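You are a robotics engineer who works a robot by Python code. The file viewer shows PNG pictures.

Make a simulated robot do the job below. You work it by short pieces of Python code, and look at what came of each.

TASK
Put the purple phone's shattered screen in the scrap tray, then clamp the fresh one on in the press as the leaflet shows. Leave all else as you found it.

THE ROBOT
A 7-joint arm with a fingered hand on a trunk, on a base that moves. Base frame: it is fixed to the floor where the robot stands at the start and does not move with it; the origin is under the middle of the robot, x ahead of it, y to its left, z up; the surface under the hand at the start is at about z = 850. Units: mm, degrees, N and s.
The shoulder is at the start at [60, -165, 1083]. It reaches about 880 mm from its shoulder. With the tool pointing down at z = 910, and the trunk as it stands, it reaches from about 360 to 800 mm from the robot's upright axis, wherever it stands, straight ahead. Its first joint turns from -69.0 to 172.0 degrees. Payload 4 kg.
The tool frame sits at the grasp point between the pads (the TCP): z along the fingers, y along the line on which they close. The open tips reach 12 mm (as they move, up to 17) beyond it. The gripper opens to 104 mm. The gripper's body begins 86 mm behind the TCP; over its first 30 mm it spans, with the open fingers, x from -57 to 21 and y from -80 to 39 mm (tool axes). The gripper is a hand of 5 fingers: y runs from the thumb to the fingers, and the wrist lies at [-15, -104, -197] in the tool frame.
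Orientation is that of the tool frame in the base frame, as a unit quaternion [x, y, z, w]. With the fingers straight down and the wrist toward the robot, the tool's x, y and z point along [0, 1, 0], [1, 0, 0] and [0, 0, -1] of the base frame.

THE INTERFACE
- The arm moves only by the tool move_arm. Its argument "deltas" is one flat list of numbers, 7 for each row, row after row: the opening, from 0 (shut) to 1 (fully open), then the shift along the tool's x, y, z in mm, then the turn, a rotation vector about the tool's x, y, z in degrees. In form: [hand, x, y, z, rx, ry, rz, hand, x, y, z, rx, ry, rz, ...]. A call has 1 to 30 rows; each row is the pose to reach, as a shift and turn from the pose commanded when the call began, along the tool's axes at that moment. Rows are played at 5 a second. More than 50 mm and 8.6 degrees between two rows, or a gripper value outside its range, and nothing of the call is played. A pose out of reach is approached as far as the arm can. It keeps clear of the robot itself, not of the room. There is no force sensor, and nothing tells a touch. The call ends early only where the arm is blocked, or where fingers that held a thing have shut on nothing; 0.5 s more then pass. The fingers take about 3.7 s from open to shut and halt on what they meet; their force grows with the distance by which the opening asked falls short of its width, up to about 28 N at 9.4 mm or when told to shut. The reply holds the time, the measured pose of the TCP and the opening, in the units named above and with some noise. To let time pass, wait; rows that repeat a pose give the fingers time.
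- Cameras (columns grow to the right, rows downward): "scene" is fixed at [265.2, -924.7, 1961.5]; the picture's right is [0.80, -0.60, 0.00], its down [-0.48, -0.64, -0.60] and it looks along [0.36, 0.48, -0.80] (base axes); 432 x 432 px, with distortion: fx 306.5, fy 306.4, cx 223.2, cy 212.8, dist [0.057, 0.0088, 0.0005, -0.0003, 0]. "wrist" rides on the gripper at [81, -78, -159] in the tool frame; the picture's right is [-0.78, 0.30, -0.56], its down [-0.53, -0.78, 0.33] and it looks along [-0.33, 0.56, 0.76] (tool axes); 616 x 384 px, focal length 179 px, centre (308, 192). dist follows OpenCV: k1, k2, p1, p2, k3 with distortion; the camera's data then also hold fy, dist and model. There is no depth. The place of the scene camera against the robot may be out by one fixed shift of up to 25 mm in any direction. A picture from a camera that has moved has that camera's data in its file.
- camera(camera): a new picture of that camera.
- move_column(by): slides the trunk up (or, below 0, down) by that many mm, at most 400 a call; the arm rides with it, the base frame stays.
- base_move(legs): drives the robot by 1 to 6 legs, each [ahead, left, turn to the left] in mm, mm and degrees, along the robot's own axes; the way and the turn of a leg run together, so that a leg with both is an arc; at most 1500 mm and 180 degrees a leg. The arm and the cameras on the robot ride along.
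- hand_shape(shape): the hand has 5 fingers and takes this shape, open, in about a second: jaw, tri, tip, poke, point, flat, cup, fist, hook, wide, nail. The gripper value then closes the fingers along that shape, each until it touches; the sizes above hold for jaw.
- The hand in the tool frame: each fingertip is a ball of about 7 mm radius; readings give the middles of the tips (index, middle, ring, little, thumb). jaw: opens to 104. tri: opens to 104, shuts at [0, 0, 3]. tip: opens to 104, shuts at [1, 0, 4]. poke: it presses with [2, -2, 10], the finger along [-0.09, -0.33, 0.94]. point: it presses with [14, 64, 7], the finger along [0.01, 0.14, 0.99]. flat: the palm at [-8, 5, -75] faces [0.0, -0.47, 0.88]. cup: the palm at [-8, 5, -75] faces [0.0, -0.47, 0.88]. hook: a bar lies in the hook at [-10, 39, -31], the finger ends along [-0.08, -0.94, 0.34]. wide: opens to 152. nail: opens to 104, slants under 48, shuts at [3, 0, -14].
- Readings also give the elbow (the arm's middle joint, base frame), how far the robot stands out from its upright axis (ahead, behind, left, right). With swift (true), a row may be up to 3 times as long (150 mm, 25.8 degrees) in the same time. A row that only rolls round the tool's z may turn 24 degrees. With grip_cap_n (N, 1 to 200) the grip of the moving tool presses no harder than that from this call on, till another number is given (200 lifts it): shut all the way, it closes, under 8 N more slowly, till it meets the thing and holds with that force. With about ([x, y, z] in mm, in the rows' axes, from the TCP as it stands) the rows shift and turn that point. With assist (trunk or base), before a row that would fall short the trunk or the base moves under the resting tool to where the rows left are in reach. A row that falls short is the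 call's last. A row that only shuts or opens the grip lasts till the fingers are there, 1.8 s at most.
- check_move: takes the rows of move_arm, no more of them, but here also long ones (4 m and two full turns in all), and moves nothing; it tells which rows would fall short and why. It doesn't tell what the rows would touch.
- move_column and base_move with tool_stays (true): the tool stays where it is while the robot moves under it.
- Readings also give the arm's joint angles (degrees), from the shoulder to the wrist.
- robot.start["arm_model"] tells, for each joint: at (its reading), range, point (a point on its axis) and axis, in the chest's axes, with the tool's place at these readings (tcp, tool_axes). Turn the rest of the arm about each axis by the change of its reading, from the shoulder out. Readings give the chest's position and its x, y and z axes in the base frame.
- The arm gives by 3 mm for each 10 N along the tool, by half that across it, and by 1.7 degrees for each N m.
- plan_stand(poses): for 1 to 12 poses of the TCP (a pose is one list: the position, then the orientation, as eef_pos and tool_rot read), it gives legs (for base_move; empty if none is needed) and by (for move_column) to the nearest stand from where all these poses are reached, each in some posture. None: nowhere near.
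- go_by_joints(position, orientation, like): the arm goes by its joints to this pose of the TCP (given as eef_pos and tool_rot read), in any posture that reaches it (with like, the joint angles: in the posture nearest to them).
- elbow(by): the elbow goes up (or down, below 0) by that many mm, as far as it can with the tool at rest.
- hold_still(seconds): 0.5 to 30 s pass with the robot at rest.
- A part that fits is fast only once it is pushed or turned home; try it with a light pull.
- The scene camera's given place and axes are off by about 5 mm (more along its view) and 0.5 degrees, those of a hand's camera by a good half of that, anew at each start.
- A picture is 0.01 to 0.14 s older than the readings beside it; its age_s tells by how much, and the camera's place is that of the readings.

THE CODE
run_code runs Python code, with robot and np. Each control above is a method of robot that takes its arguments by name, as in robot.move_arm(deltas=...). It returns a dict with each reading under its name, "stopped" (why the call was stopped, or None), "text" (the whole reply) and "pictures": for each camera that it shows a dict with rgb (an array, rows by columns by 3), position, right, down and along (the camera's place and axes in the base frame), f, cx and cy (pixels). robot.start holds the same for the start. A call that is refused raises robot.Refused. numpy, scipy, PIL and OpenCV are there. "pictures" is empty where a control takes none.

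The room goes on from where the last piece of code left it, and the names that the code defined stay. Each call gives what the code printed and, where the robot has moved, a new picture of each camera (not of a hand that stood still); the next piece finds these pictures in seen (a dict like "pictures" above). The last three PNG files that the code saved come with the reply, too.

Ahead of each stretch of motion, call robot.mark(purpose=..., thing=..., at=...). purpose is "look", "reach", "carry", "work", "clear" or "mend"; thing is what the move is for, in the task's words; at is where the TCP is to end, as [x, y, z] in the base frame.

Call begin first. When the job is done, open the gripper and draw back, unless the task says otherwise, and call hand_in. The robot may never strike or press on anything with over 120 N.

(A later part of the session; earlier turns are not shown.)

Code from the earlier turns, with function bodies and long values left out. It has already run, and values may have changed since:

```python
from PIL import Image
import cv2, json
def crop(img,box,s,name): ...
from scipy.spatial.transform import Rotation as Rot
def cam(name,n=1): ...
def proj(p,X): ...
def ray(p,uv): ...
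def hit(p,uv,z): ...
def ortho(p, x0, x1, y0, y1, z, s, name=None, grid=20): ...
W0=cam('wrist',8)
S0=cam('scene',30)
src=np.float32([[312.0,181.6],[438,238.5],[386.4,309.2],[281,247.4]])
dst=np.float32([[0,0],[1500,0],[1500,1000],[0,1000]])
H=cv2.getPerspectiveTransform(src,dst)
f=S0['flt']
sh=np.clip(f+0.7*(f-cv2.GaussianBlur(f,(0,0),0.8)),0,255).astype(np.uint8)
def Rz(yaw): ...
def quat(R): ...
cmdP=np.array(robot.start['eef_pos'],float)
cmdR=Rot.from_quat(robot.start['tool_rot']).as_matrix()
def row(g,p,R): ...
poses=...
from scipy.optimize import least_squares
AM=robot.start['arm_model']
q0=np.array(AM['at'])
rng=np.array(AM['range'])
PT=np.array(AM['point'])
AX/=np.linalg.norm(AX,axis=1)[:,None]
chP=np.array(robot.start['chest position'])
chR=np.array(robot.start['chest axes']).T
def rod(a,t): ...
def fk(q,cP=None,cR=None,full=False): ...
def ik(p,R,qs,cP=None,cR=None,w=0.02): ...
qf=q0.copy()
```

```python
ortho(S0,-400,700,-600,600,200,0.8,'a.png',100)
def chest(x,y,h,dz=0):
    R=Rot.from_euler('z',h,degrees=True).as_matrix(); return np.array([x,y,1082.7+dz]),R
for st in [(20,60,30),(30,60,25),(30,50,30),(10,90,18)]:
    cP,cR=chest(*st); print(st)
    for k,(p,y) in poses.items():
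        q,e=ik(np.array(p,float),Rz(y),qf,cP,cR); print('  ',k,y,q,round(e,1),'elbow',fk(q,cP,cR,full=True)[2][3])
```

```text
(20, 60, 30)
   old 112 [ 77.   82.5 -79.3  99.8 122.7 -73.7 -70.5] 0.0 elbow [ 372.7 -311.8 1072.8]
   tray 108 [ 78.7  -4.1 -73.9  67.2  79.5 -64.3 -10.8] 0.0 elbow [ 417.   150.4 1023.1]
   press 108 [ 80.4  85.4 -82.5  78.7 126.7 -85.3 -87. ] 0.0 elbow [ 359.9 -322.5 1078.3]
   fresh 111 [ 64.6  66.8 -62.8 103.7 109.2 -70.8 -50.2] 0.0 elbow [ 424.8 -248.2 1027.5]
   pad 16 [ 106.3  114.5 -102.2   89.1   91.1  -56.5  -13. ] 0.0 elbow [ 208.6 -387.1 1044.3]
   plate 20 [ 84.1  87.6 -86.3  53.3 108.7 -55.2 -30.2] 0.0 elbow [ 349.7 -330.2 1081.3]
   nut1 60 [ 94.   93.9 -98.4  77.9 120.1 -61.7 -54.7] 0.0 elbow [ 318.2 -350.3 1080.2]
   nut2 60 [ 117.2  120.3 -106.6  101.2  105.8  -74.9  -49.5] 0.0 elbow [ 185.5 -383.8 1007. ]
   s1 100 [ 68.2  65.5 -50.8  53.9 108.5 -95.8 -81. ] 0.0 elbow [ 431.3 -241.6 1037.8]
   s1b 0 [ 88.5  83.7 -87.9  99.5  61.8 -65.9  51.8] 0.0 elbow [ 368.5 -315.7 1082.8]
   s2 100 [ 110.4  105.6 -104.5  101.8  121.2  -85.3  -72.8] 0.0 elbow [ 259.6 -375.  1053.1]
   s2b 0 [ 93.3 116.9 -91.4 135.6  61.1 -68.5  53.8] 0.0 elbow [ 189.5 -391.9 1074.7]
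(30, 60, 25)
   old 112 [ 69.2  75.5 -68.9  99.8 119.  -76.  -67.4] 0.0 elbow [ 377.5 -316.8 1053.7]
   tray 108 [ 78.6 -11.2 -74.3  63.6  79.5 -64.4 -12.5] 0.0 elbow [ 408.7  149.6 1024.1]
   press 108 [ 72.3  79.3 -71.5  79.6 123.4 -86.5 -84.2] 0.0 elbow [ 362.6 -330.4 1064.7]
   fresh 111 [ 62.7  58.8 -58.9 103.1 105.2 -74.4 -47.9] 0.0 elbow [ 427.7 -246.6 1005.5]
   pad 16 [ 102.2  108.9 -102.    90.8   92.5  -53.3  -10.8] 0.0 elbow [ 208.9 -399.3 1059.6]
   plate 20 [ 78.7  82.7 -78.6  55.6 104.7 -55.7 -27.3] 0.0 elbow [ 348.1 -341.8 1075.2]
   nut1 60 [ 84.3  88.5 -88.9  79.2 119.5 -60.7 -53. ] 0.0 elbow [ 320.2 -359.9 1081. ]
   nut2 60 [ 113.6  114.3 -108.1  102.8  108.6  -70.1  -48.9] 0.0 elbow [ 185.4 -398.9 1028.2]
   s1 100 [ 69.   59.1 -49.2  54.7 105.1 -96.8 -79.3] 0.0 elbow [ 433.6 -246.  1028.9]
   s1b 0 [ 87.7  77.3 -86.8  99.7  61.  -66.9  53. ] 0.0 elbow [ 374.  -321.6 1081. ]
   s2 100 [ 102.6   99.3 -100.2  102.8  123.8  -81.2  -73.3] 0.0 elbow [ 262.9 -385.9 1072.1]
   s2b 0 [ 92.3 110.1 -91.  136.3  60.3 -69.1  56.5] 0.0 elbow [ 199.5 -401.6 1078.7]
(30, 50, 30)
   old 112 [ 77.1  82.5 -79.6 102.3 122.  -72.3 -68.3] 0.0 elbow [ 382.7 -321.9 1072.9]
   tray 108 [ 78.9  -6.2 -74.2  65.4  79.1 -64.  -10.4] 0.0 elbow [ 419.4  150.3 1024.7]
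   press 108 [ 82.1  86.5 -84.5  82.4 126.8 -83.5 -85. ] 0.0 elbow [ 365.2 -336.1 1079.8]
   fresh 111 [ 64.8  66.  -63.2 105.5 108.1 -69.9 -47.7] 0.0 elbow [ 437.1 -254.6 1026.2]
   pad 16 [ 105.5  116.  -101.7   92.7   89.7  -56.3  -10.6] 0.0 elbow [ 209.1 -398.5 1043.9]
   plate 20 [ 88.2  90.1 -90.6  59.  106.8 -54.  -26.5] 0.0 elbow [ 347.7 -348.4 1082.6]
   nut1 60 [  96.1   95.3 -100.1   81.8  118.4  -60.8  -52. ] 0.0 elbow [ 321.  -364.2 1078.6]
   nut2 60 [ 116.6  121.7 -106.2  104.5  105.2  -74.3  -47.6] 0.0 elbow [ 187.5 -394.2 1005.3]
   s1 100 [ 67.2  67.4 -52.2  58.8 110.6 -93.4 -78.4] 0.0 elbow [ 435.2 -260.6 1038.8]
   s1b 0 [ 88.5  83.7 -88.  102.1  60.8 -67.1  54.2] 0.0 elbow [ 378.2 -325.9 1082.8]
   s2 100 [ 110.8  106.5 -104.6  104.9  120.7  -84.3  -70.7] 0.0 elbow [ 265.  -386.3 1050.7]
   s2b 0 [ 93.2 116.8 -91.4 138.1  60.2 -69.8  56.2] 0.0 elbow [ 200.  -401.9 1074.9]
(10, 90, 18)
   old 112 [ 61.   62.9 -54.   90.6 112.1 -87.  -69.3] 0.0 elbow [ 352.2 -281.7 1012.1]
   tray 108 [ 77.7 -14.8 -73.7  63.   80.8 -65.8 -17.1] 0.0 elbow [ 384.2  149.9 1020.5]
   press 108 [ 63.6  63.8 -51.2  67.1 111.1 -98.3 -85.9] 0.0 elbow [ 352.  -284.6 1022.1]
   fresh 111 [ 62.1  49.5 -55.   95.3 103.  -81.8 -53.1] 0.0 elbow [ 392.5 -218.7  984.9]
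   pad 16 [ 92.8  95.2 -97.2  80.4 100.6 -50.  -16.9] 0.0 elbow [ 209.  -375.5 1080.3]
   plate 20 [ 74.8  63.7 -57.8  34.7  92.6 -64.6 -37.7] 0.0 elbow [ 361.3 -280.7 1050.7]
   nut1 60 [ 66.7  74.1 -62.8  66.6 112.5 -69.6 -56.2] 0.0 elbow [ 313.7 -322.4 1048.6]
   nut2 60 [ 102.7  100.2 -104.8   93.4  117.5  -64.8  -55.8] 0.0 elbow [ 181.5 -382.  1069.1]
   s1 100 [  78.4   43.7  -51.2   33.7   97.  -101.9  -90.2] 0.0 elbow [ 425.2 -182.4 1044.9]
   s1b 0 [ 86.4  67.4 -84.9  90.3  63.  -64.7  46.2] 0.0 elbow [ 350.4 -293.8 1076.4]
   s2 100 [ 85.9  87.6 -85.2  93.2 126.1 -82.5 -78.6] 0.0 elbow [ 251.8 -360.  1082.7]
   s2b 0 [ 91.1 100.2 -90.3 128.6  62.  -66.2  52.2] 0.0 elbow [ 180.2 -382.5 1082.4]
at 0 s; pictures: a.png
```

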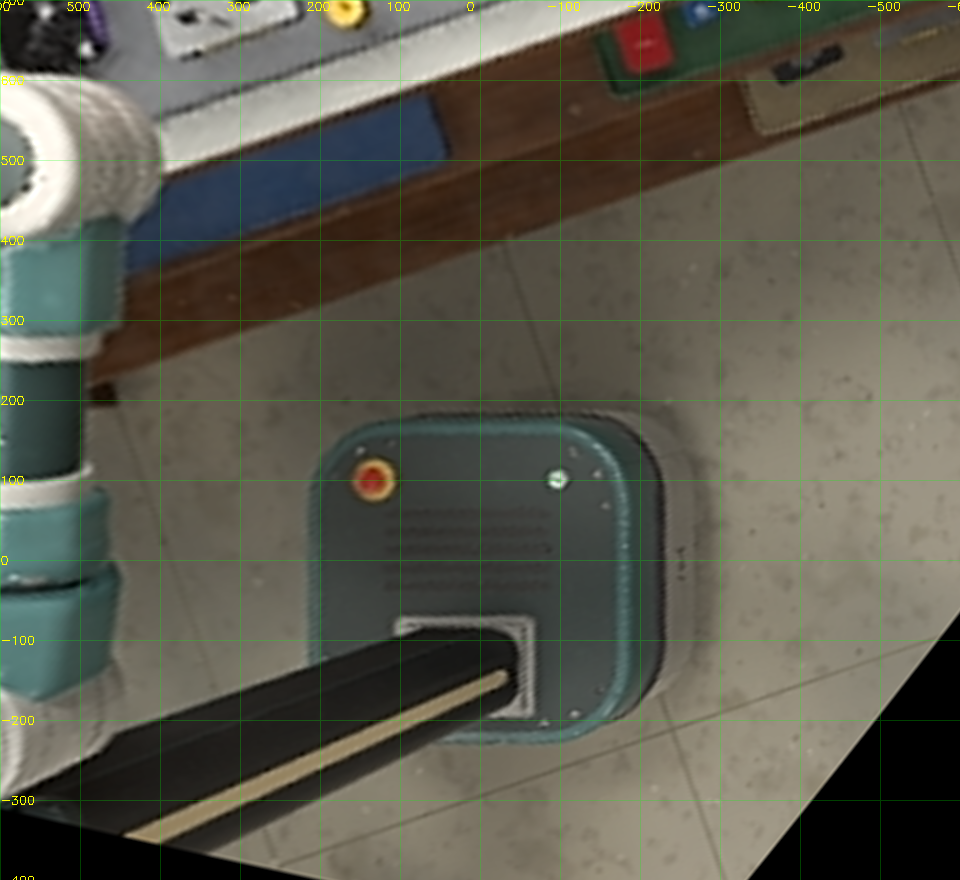

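```python
LOG=[]; VIEWS={'W0':W0}
W0['eef']=np.array(robot.start['eef_pos']); W0['R']=cmdR.copy()
def upd(r,show=True):
    global last,curP,curR,curQ,chP,chR
    last=r; curP=np.array(r['eef_pos'],float); curR=Rot.from_quat(r['tool_rot']).as_matrix(); curQ=np.array(r['joint angles'])
    chP=np.array(r['chest position']); chR=np.array(r['chest axes']).T
    LOG.append({k:v for k,v in r.items() if k!='pictures'})
    if show: print(r['text'])
def view(name,n=6):
    p=cam('wrist',n); p['eef']=curP.copy(); p['R']=curR.copy(); p['tips']=np.array(last['fingertips']); p['cmdP']=cmdP.copy(); p['cmdR']=cmdR.copy(); VIEWS[name]=p; return p
robot.mark(purpose='reach',thing="purple phone's shattered screen",at=[552,0,865])
r=robot.base_move(legs=[[38,46,24]],tool_stays=True); upd(r)
W1=view('W1')
```

```text
time: 3.8
eef_pos: [622.5, 81.0, 986.2]
tool_rot: [0.705, 0.709, 0.0, -0.001]
grip_width: 103.6
shape: jaw
fingertips: [[6.4, 58.3, 2.7], [-10.8, 59.2, 3.7], [-28.3, 58.0, -0.3], [-42.6, 56.8, -19.3], [0.5, -59.7, 2.0]]
joint angles: [96.5, 56.1, -79.8, 111.9, -117.3, 95.0, -104.9]
elbow: [449.6, -238.2, 1109.1]
trunk travel left (down, up): [-578.0, 332.0]
robot x, y, heading: [26.9, 54.9, 24.0]
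stands out: [622.0, 240.0, 240.0, 510.0]
chest position: [30.9, 51.4, 1083.4]
chest axes: [[0.9127, 0.4087, -0.0026], [-0.4087, 0.9127, 0.0027], [0.0035, -0.0014, 1.0]]
at 4 s; pictures: scene, wrist
```

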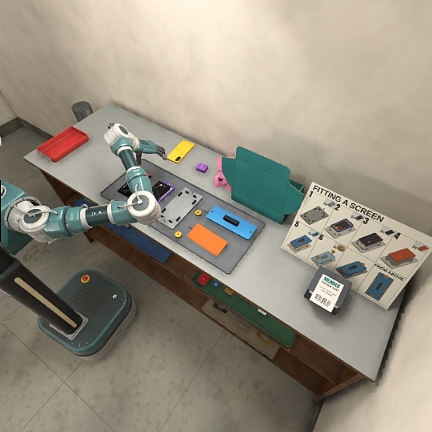

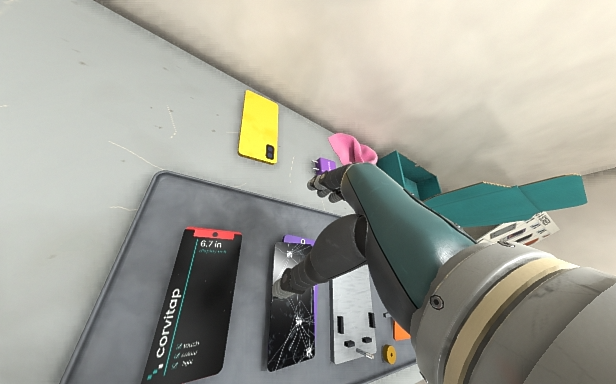

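```python
pT=np.array([553,-2,950.]); RT=Rz(113)
qT,e=ik(pT,RT,np.array([72,75,-65,100,115,-80,-67.])); print(qT,e,fk(qT,full=True)[2][3])
for t in np.linspace(0,1,11):
    q=curQ+(qT-curQ)*t; p,R,pts=fk(q,full=True); print(round(t,1),p,R[:,2],'wrist',pts[5],'cam',p+R@[81,-78,-159])
```

```text
[ 77.1  71.6 -63.   98.1 120.6 -87.2 -59.9] 0.0015871940083781752 [ 391.5 -313.8 1063.8]
0.0 [617.7  81.4 988.4] [ 0.  0. -1.] wrist [ 513.2   65.2 1185.5] cam [ 539.2  161.5 1147.6]
0.1 [553.2 157.8 986.9] [-0.4  0.4 -0.9] wrist [ 525.6   52.4 1182.3] cam [ 533.3  158.8 1180.7]
0.2 [ 503.3  216.7 1047.3] [-0.6  0.7 -0.4] wrist [ 537.4   38.9 1178.9] cam [ 554.2  136.9 1217.6]
0.3 [ 503.5  241.5 1143.6] [-0.6  0.8  0.1] wrist [ 548.7   24.6 1175.1] cam [ 597.6   97.8 1235.5]
0.4 [ 562.7  225.9 1228.5] [-0.2  0.8  0.6] wrist [ 559.4    9.7 1171.2] cam [ 645.5   49.8 1219.7]
0.5 [ 657.8  178.  1258.7] [0.3 0.6 0.8] wrist [ 569.3   -6.  1167.1] cam [ 675.4    4.2 1172.7]
0.6 [ 745.   117.1 1217.6] [0.8 0.3 0.6] wrist [ 578.6  -22.2 1163. ] cam [ 672.4  -30.2 1112.8]
0.7 [ 782.5   64.3 1123.9] [1.  0.1 0.1] wrist [ 587.1  -39.  1158.9] cam [ 636.8  -51.  1065.2]
0.8 [ 751.2   31.6 1021.2] [ 0.9 -0.  -0.5] wrist [ 594.8  -56.3 1154.8] cam [ 583.8  -63.8 1049. ]
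0.9 [663.2  15.2 955.3] [ 0.5 -0.  -0.9] wrist [ 601.6  -74.1 1151. ] cam [ 535.1  -79.  1067.7]
1.0 [553.  -2. 950.] [-0.  0. -1.] wrist [ 607.6  -92.3 1147.3] cam [ 508.9 -105.5 1109. ]
at 4 s; pictures: none, as the robot has not moved
```

```python
pT=np.array([553,-2,975.]); qT,e=ik(pT,RT,qT)
try:
    r=robot.go_by_joints(position=pT.tolist(),orientation=quat(RT),like=qT.tolist()); upd(r)
    cmdP,cmdR=pT.copy(),RT.copy()
    W2=view('W2')
    crop(W2['rgb'],(0,0,616,384),2.5,'a.png')
    ortho(W2,420,760,-260,220,856,3,'b.png')
except robot.Refused as ex: print('refused',ex)
```

```text
time: 10.6
eef_pos: [552.2, -1.4, 974.2]
tool_rot: [-0.198, 0.98, -0.001, 0.0]
grip_width: 103.7
shape: jaw
fingertips: [[6.4, 58.3, 2.7], [-10.8, 59.2, 3.7], [-28.3, 58.0, -0.3], [-42.6, 56.8, -19.3], [0.5, -59.7, 2.0]]
joint angles: [77.0, 70.3, -57.9, 98.0, 120.4, -91.1, -56.5]
elbow: [396.0, -307.7, 1060.0]
trunk travel left (down, up): [-578.0, 332.0]
robot x, y, heading: [26.9, 54.8, 24.0]
stands out: [522.0, 240.0, 240.0, 554.0]
chest position: [31.8, 50.0, 1082.1]
chest axes: [[0.9129, 0.4082, -0.002], [-0.4082, 0.9129, 0.0035], [0.0033, -0.0024, 1.0]]
at 11 s; pictures: scene, wrist, a.png, b.png
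```

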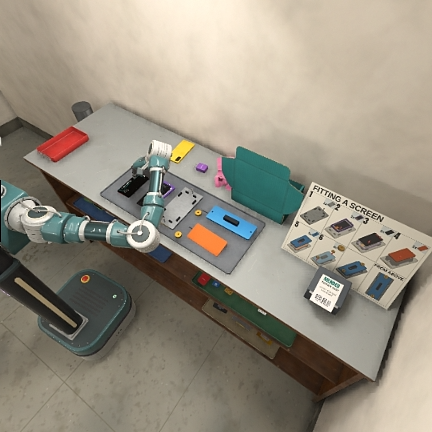

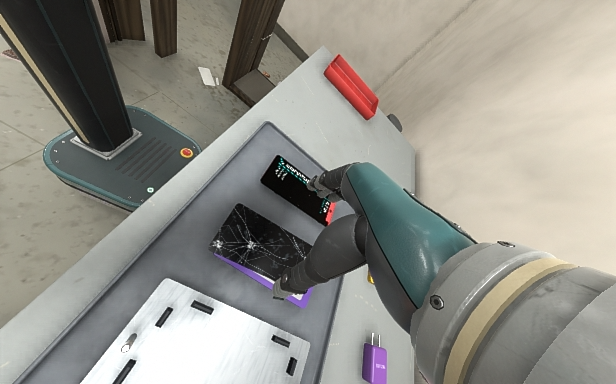

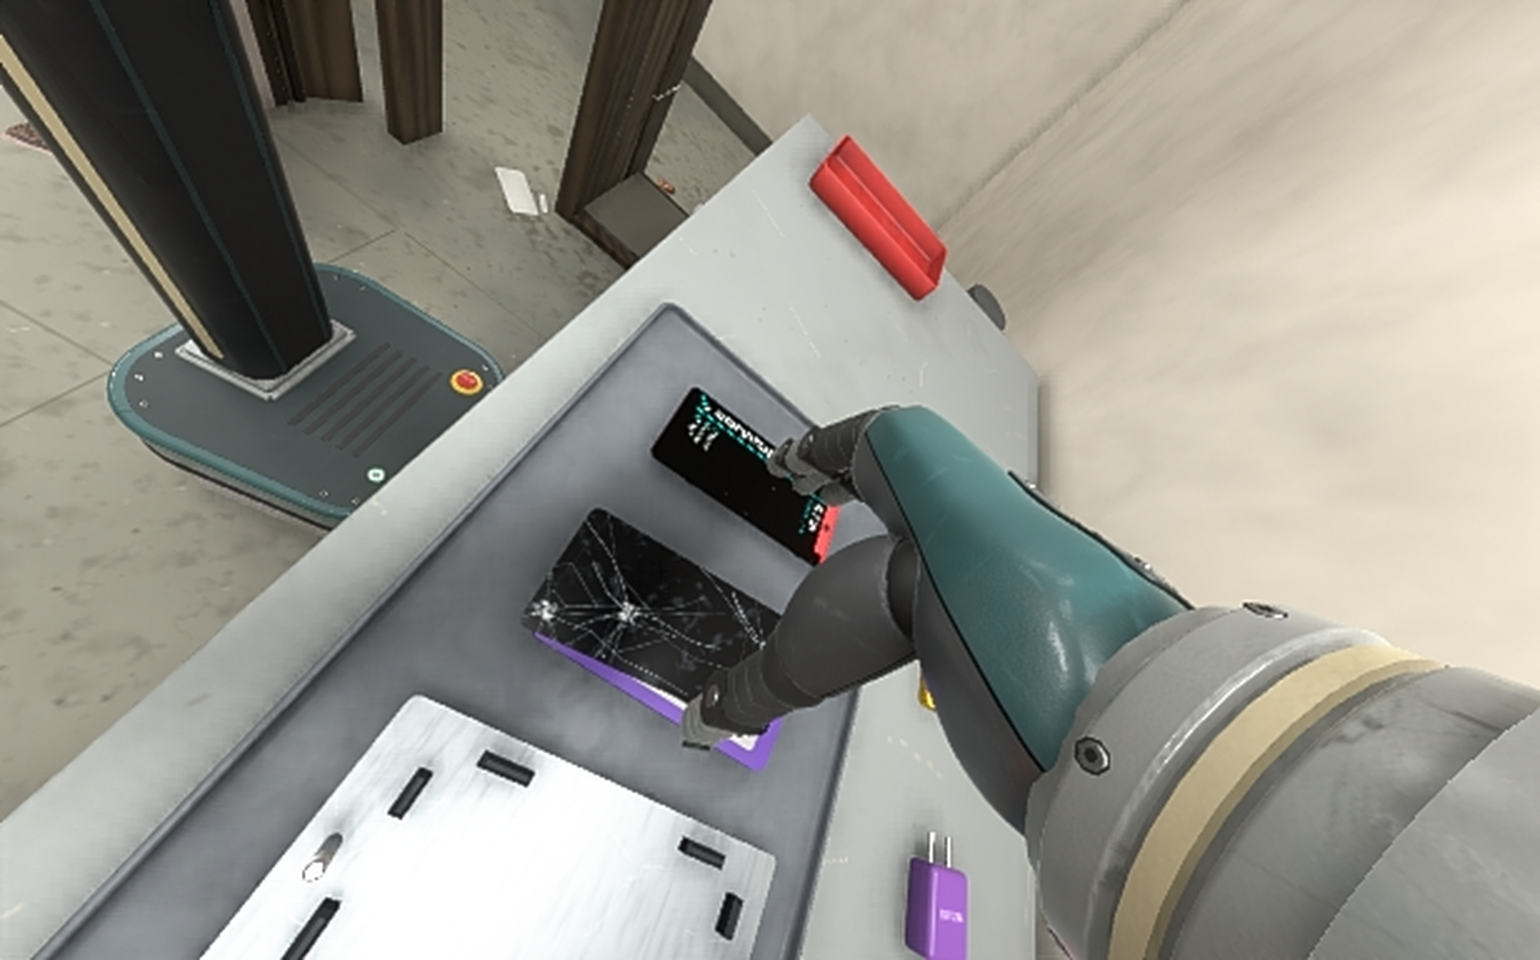

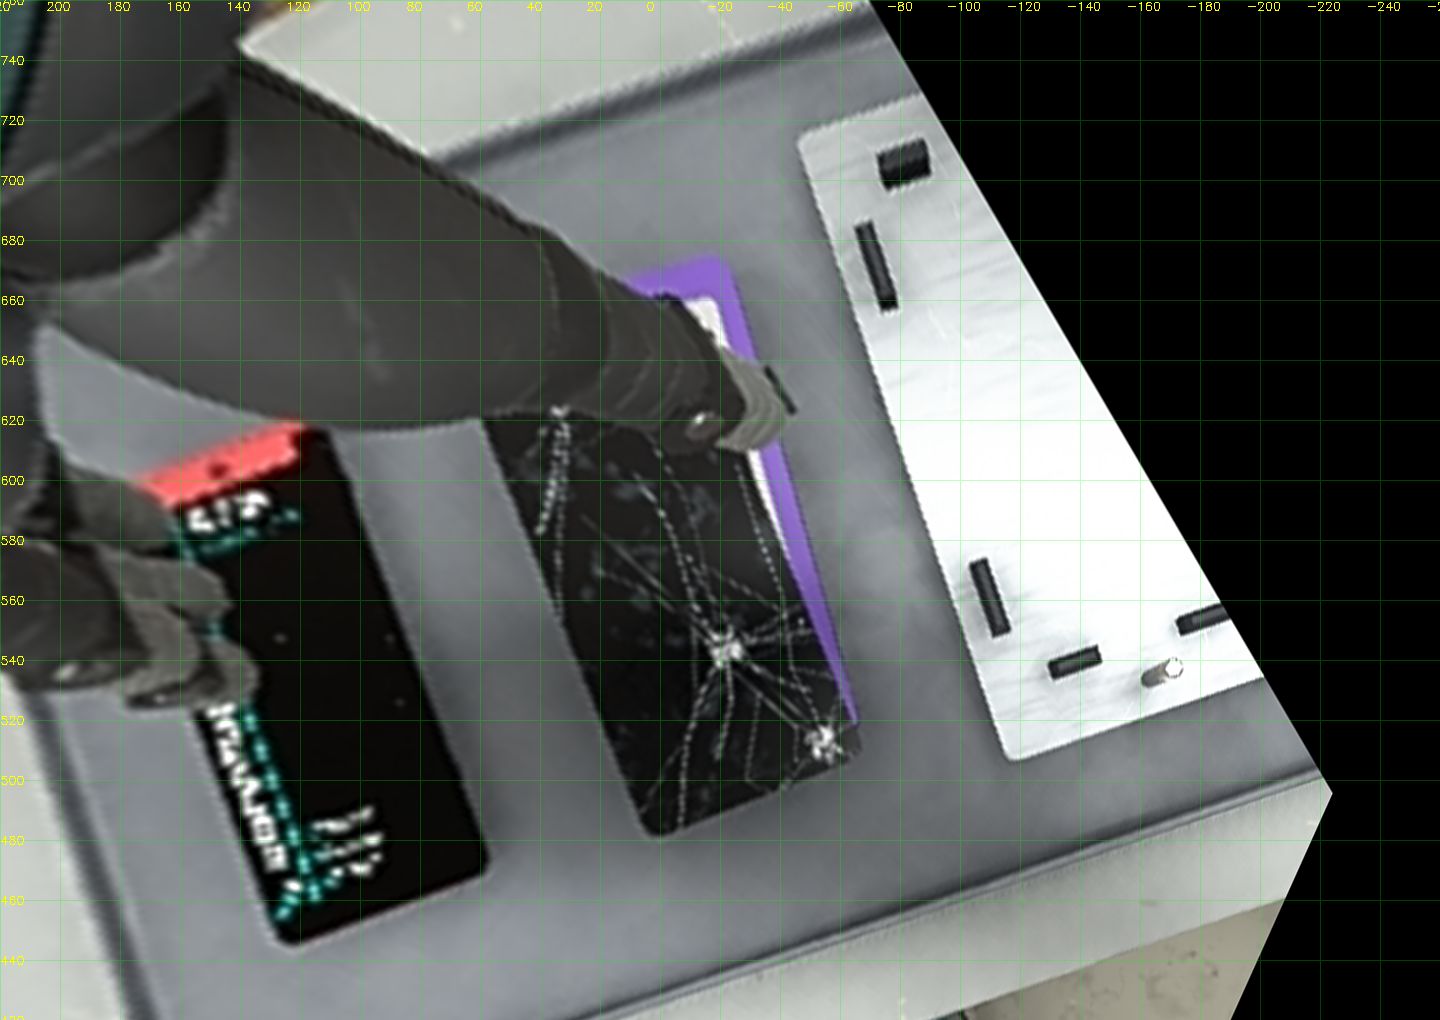

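```python
from scipy.spatial.transform import Slerp
from scipy.ndimage import gaussian_filter1d, map_coordinates
cmdG=1.0
def path_rows(wps,v=40,w=8.0,blend=25,vend=6,vstart=10,acc=14):
    # wps: list of (p,R,g). smooth path with rounded corners; v mm/row, w deg/row
    pts=[(cmdP,cmdR,cmdG)]+[(np.asarray(p,float),R,g) for p,R,g in wps]
    Ps=[];Qs=[];Gs=[]
    for (p0,R0,g0),(p1,R1,g1) in zip(pts[:-1],pts[1:]):
        ang=np.degrees(Rot.from_matrix(R0.T@R1).magnitude()); L=max(np.linalg.norm(p1-p0),ang*v/w,1.0); n=int(np.ceil(L*4))
        t=np.arange(n)/n; Ps.append(p0+t[:,None]*(p1-p0)); Qs.append(Slerp([0,1],Rot.from_matrix([R0,R1]))(t).as_quat()); Gs.append(g0+t*(g1-g0))
    Ps=np.vstack(Ps+[pts[-1][0]]); Qs=np.vstack(Qs+[Rot.from_matrix(pts[-1][1]).as_quat()]); Gs=np.r_[np.concatenate(Gs),pts[-1][2]]
    for i in range(1,len(Qs)):
        if Qs[i]@Qs[i-1]<0: Qs[i]*=-1
    A=np.c_[Ps,Qs,Gs]
    if blend and len(wps)>1:
        k=min(len(A)-1,int(blend*4*2)); B=np.vstack([2*A[0]-A[k:0:-1],A,2*A[-1]-A[-2:-k-2:-1]])
        A2=gaussian_filter1d(B,k/4.01,axis=0)[k:k+len(A)]; A2[0]=A[0]; A2[-1]=A[-1]; A=A2
    L=(len(A)-1)/4
    n=1
    while True:
        st=np.minimum(v*0.97,np.minimum(vstart+acc*np.arange(n),vend+acc*np.arange(n)[::-1]))
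        if st.sum()>=L: break
        n+=1
    s=np.cumsum(st)/st.sum()*(len(A)-1)
    out=[]
    for si in s:
        a=np.array([np.interp(si,np.arange(len(A)),A[:,j]) for j in range(8)])
        out.append((a[:3],Rot.from_quat(a[3:7]).as_matrix(),float(np.clip(a[7],0,1))))
    return out
def play(rows,show=True,check=True,**kw):
    global cmdP,cmdR,cmdG
    for i in range(0,len(rows),30):
        ch=rows[i:i+30]; d=sum([row(g,p,R) for p,R,g in ch],[])
        if check:
            c=robot.check_move(deltas=d)
            if 'every row is in reach' not in c['text']: print('NOT PLAYED',c['text']); return None
        r=robot.move_arm(deltas=d,**kw); upd(r,False)
        cmdP,cmdR,cmdG=np.array(ch[-1][0],float),ch[-1][1].copy(),ch[-1][2]
        if r['stopped']: print('STOPPED',r['text']); return r
    if show: status()
    return r
def status():
    r=last
    extra=[l for l in r['text'].split('\n') if l.split(':')[0] not in ('time','eef_pos','tool_rot','grip_width','shape','fingertips','joint angles','elbow','trunk travel left (down, up)','robot x, y, heading','stands out','chest position','chest axes')]
    print('t',r['time'],'cmd',cmdP,'meas',curP,'err',curP-cmdP,'rot err(tool)',np.round(Rot.from_matrix(cmdR.T@curR).as_rotvec(degrees=True),2).tolist(),'grip',r['grip_width'])
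    print('  tips',r['fingertips'],'\n  q',curQ,'elbow',r['elbow'],extra)
def go(wps,show=True,kw={},**k): return play(path_rows(wps,**k),show=show,**kw)
robot.mark(purpose='reach',thing="purple phone's shattered screen",at=[569,-4,873])
r=robot.hand_shape(shape='tri'); upd(r,False); status()
go([((568,-5,900),Rz(113),0.83)])
W3=view('W3')
crop(W3['rgb'],(170,110,450,340),5,'a.png')
ortho(W3,440,720,-160,200,860,4,'b.png')
```

```text
t 11.5 cmd [553.  -2. 975.] meas [552.3  -1.4 974.4] err [-0.7  0.6 -0.6] rot err(tool) [-0.02, 0.11, 0.27] grip 102.1
  tips [[8.5, 57.9, 3.3], [-9.0, 58.5, 3.4], [-23.9, -7.8, -53.1], [-37.1, -8.9, -57.1], [0.0, -60.0, 1.4]] 
  q [ 77.   70.3 -57.9  98.  120.4 -91.1 -56.5] elbow [396.0, -307.7, 1060.0] []
t 13.0 cmd [568.  -5. 900.] meas [567.3  -5.  899.1] err [-0.7  0.  -0.9] rot err(tool) [-0.02, 0.11, 0.27] grip 87.0
  tips [[9.6, 49.4, 4.9], [-9.0, 47.6, 4.0], [-25.0, -6.6, -57.4], [-35.9, -8.6, -63.0], [-0.1, -44.3, 5.1]] 
  q [ 68.2  70.9 -60.   96.5 117.3 -84.  -64.3] elbow [389.0, -307.9, 1042.0] ["joints allow a turn about the tool's z of: [210.0, -120.0]"]
at 13 s; pictures: scene, wrist, a.png, b.png
```

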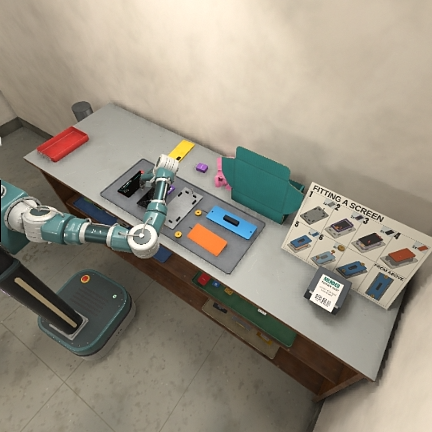

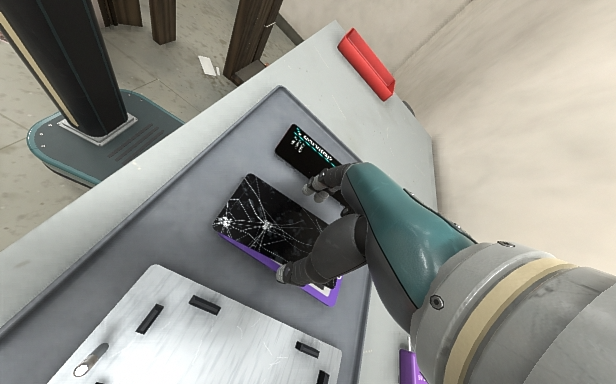

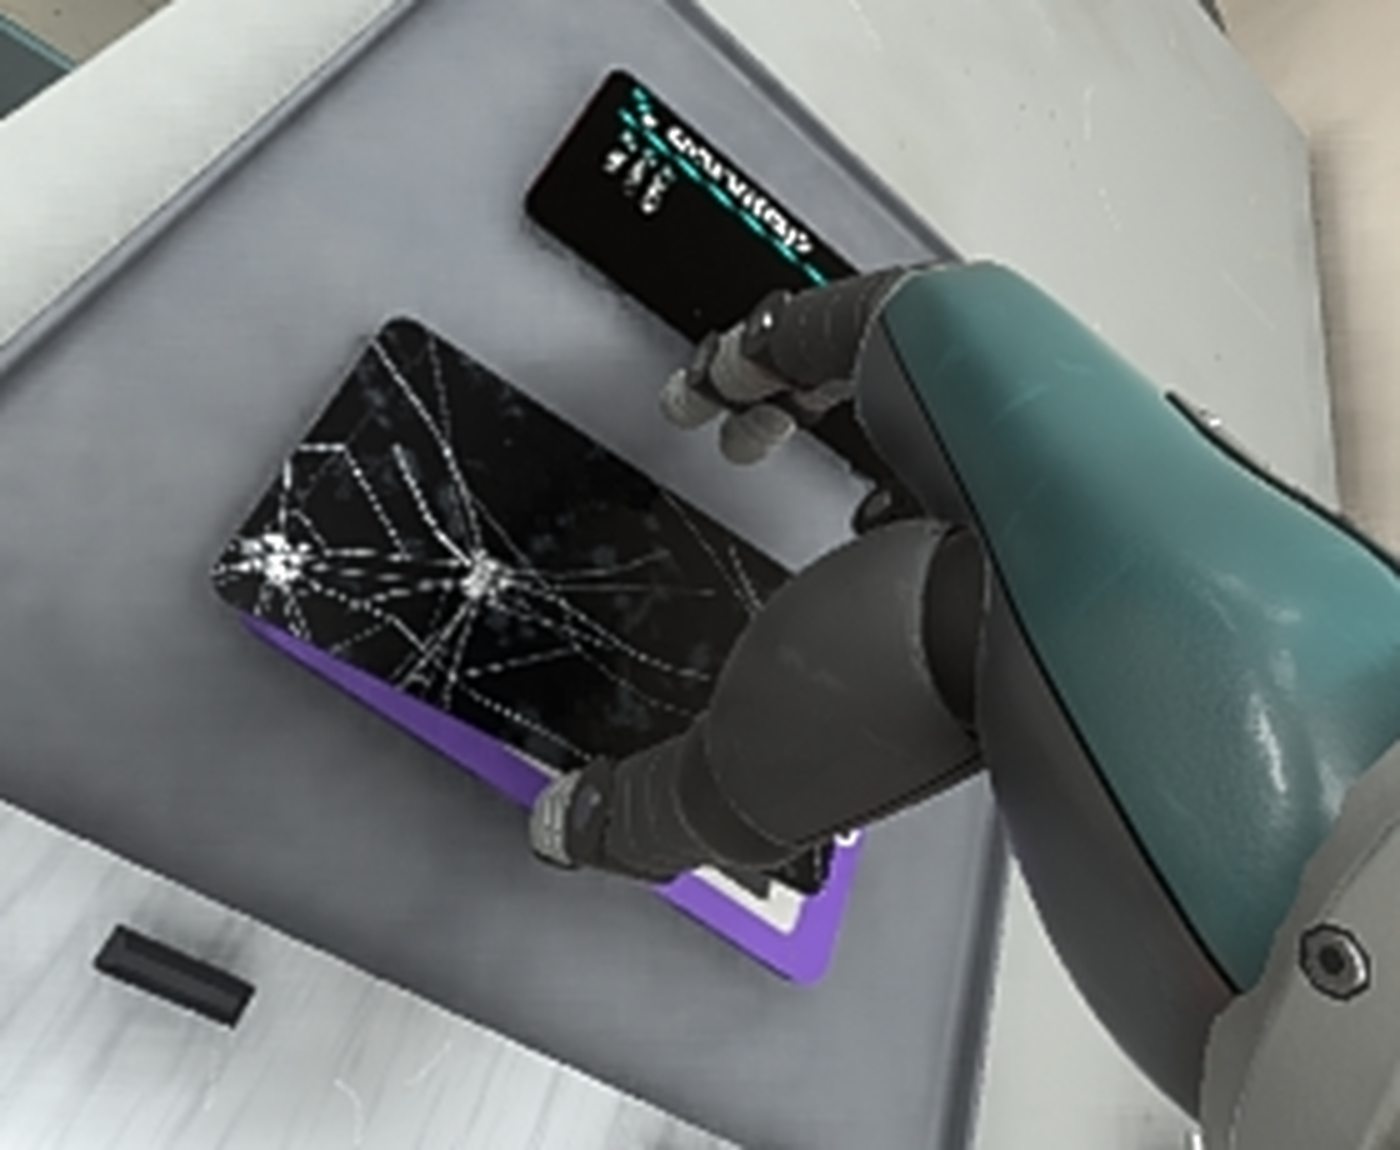

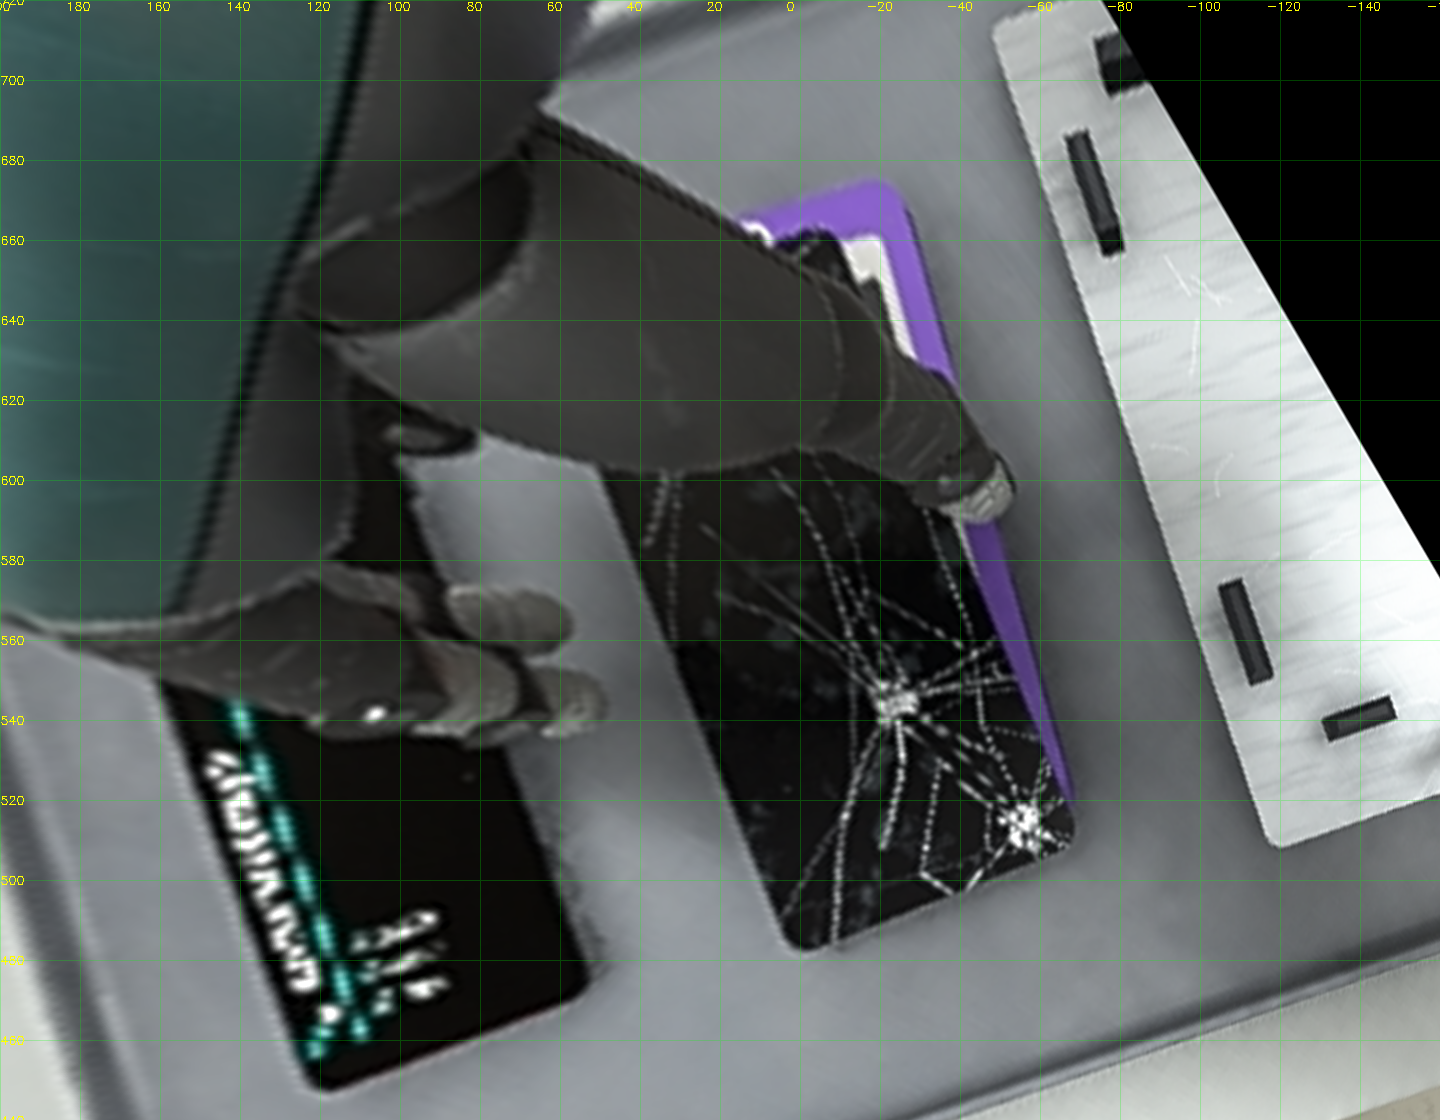

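```python
for k,p in VIEWS.items():
    Rc=np.stack([p['right'],p['down'],p['along']],1)
    print(k,p['R'].T@(p['position']-p['eef']),np.round(Rot.from_matrix(p['R'].T@Rc).as_rotvec(degrees=True),2).tolist())
CAL=np.zeros(6)  # dpos (tool axes), drot (cam axes, deg)
def fix(p,cal=None,dv=None):
    cal=CAL if cal is None else cal
    dv=p.get('dv',np.zeros(6)) if dv is None else dv
    Rc=np.stack([p['right'],p['down'],p['along']],1)@Rot.from_rotvec(np.radians(cal[3:6]+dv[3:])).as_matrix()
    q=dict(p); q['position']=p['position']+p['R']@(cal[:3]+dv[:3]); q['right'],q['down'],q['along']=Rc.T; q['cx']=307.5; q['cy']=191.5
    return q
def tipsdraw(p,name,box=(250,150,370,310),s=8):
    q=fix(p); im=np.array(Image.fromarray(p['rgb']).crop(box).resize(((box[2]-box[0])*s,(box[3]-box[1])*s),Image.LANCZOS))
    for t in p['tips'][[0,1,4]]:
        X=p['eef']+p['R']@t; d=X-q['position']; d/=np.linalg.norm(d); a=np.cross(d,[0,0,1]); a/=np.linalg.norm(a); b=np.cross(d,a)
        th=np.linspace(0,2*np.pi,40)[:,None]; uv=(proj(q,X+7*(np.cos(th)*a+np.sin(th)*b))+0.5-box[:2])*s
        for u in uv: cv2.circle(im,tuple(int(z) for z in u),1,(255,0,0),-1)
    Image.fromarray(im).save(name)
tipsdraw(W3,'a.png')
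def patch(q,X,h,s=3):
    g=np.arange(-h*s,h*s+1)/s; Y,Xg=np.meshgrid(X[1]-g,X[0]-g); uv=proj(q,np.stack([Xg,Y,np.full_like(Y,X[2])],-1)).astype(np.float32)
    return cv2.remap(q['flt'].astype(np.float32),uv[...,0],uv[...,1],cv2.INTER_CUBIC)
def match(ref,X,others,h=10,sr=7,s=3):
    X=np.array(X,float); obs={ref:proj(fix(VIEWS[ref]),X)}; T=cv2.GaussianBlur(patch(fix(VIEWS[ref]),X,h,s),(0,0),2.5); sc={}
    for k in others:
        q=fix(VIEWS[k]); I=cv2.GaussianBlur(patch(q,X,h+sr,s),(0,0),2.5); M=cv2.matchTemplate(I,T,cv2.TM_CCOEFF_NORMED)
        i,j=np.unravel_index(M.argmax(),M.shape)
        if not(0<i<M.shape[0]-1 and 0<j<M.shape[1]-1): sc[k]='edge'; continue
        di=(M[i-1,j]-M[i+1,j])/(2*(M[i-1,j]-2*M[i,j]+M[i+1,j])); dj=(M[i,j-1]-M[i,j+1])/(2*(M[i,j-1]-2*M[i,j]+M[i,j+1]))
        d=np.array([-(i+di-sr*s)/s,-(j+dj-sr*s)/s,0]); sc[k]=(round(float(M.max()),2),np.round(d[:2],1).tolist())
        if M.max()>0.75: obs[k]=proj(q,X+d)
    return obs,sc
FEAT={}
def addf(name,ref,X,others,h=10,**k):
    o,sc=match(ref,X,others,h,**k); print(name,sc)
    if len(o)>1: FEAT[name]=[np.array(X,float),o]
addf('star1','W3',(544,-24,860),['W0','W1','W2'],12)
addf('star2','W3',(514,-55,860),['W0','W1','W2'],8)
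addf('hole','W0',(600,149,854),['W1','W2'],7)
addf('67','W0',(587,148,854),['W1','W2'],11)
addf('speck','W0',(544,128,854),['W1','W2'],5)
addf('txt','W0',(476,104,854),['W1','W2','W3'],14)
addf('corv','W0',(495,136,854),['W1','W2','W3'],16)
addf('fcorner','W0',(468,63,854),['W1','W2','W3'],9)
addf('pcorner','W3',(510,-119,859),['W2'],9)
addf('pcorner2','W3',(712,-51,859),['W2'],9)
addf('blk','W3',(562,-111,863),['W2'],16)
def BA(tipobs=None,sv=(0.3,0.06),show=True):
    global CAL
    names=list(FEAT); vs=sorted({k for n in names for k in FEAT[n][1]})
    x0=np.r_[CAL,np.zeros(6*len(vs)),np.concatenate([FEAT[n][0] for n in names])]
    def f(x):
        cal=x[:6]; dv=x[6:6+6*len(vs)].reshape(-1,6); X=x[6+6*len(vs):].reshape(-1,3)
        Q={k:fix(VIEWS[k],cal,dv[i]) for i,k in enumerate(vs)}
        res=[cal[:3]/2.5,cal[3:]/0.3,(dv[:,:3]/sv[0]).ravel(),(dv[:,3:]/sv[1]).ravel()]
        for i,n in enumerate(names):
            for k,uv in FEAT[n][1].items(): res.append((proj(Q[k],X[i])-uv)/0.3)
        for k,i,uv in (tipobs or []):
            p=VIEWS[k]; res.append((proj(fix(p,cal,np.zeros(6)),p['eef']+p['R']@p['tips'][i])-uv)/0.6)
        return np.concatenate(res)
    s=least_squares(f,x0,loss='soft_l1'); x=s.x; C=np.sqrt(np.diag(np.linalg.pinv(s.jac.T@s.jac)))
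    CAL=x[:6]
    for i,k in enumerate(vs): VIEWS[k]['dv']=x[6+6*i:12+6*i]
    print('CAL',np.round(CAL,2).tolist(),'sd',np.round(C[:6],2).tolist(),'rms',np.sqrt((s.fun**2).mean()))
    for i,n in enumerate(names):
        j=6+6*len(vs)+3*i; FEAT[n][0]=x[j:j+3]
        if show: print(n,x[j:j+3],C[j:j+3],{k:np.round(proj(fix(VIEWS[k]),x[j:j+3])-uv,1).tolist() for k,uv in FEAT[n][1].items()})
BA()
```

```text
W0 [  82.   -76.9 -159.6] [-38.58, 38.53, 143.49]
W1 [  81.4  -79.3 -159.1] [-38.61, 38.32, 143.73]
W2 [  79.9  -77.9 -159.6] [-38.42, 38.61, 143.64]
W3 [  80.   -80.1 -159.1] [-38.42, 38.56, 143.49]
star1 {'W0': (0.91, [-6.7, -1.7]), 'W1': 'edge', 'W2': (0.93, [-1.2, 0.7])}
star2 {'W0': (0.96, [-6.1, -1.5]), 'W1': 'edge', 'W2': (0.96, [-0.9, 0.9])}
hole {'W1': (0.99, [-1.6, -1.2]), 'W2': (0.85, [5.4, 1.0])}
67 {'W1': (0.99, [-1.7, -1.2]), 'W2': (0.9, [5.3, 0.7])}
speck {'W1': (0.99, [-1.8, -1.3]), 'W2': (0.69, [5.0, 1.1])}
txt {'W1': (0.96, [-1.8, -1.3]), 'W2': (0.85, [6.0, 1.3]), 'W3': (0.87, [6.1, 1.7])}
corv {'W1': (0.99, [-1.8, -1.1]), 'W2': (0.82, [5.7, 1.1]), 'W3': (0.83, [6.4, 2.1])}
fcorner {'W1': (1.0, [-2.0, -1.1]), 'W2': (0.98, [6.5, 0.4]), 'W3': 'edge'}
pcorner {'W2': (1.0, [-1.3, 1.9])}
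pcorner2 {'W2': (1.0, [-2.1, 1.3])}
blk {'W2': (0.98, [-2.1, 1.6])}
CAL [0.24, 4.15, 0.05, 0.03, 0.09, -0.08] sd [1.6, 1.52, 2.5, 0.25, 0.25, 0.28] rms 0.6854606953933391
star1 [541.  -22.  867.2] [1.  0.8 3.7] {'W3': [0.0, -0.1], 'W0': [-0.0, 0.1], 'W2': [-0.0, 0.1]}
star2 [512.2 -52.  867.3] [1.2 1.  3.8] {'W3': [0.0, 0.0], 'W0': [-0.1, 0.1], 'W2': [0.0, 0.1]}
hole [602.5 148.4 860.1] [1.1 1.3 4.1] {'W0': [0.0, 0.0], 'W1': [-0.0, 0.0], 'W2': [0.0, 0.0]}
67 [589.8 147.4 859.8] [1.1 1.3 4. ] {'W0': [0.0, 0.0], 'W1': [-0.1, 0.0], 'W2': [0.1, 0.1]}
speck [547.6 131.3 889.9] [ 1.1  8.4 70.6] {'W0': [-0.0, 0.1], 'W1': [0.0, -0.1]}
txt [481.1 104.3 860.3] [1.6 1.2 3.6] {'W0': [0.1, 0.0], 'W1': [-0.1, -0.1], 'W2': [-0.1, -0.2], 'W3': [0.0, 0.0]}
corv [499.7 135.7 860.2] [1.5 1.4 3.7] {'W0': [0.0, 0.0], 'W1': [0.0, -0.1], 'W2': [0.1, -0.1], 'W3': [-0.1, 0.0]}
fcorner [473.1  64.  859.7] [1.6 1.1 3.8] {'W0': [0.0, -0.0], 'W1': [0.0, -0.1], 'W2': [-0.1, -0.6]}
pcorner [ 507.8 -113.9  858.7] [1.4 1.6 8. ] {'W3': [0.1, -0.1], 'W2': [-0.2, 0.1]}
pcorner2 [707.7 -46.5 861.4] [3.5 1.6 4.7] {'W3': [0.0, -0.0], 'W2': [-0.0, 0.0]}
blk [ 562.3 -106.1  848.8] [ 7.5  1.5 39.9] {'W3': [-0.2, -0.1], 'W2': [0.4, 0.2]}
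at 13 s; pictures: a.png
```

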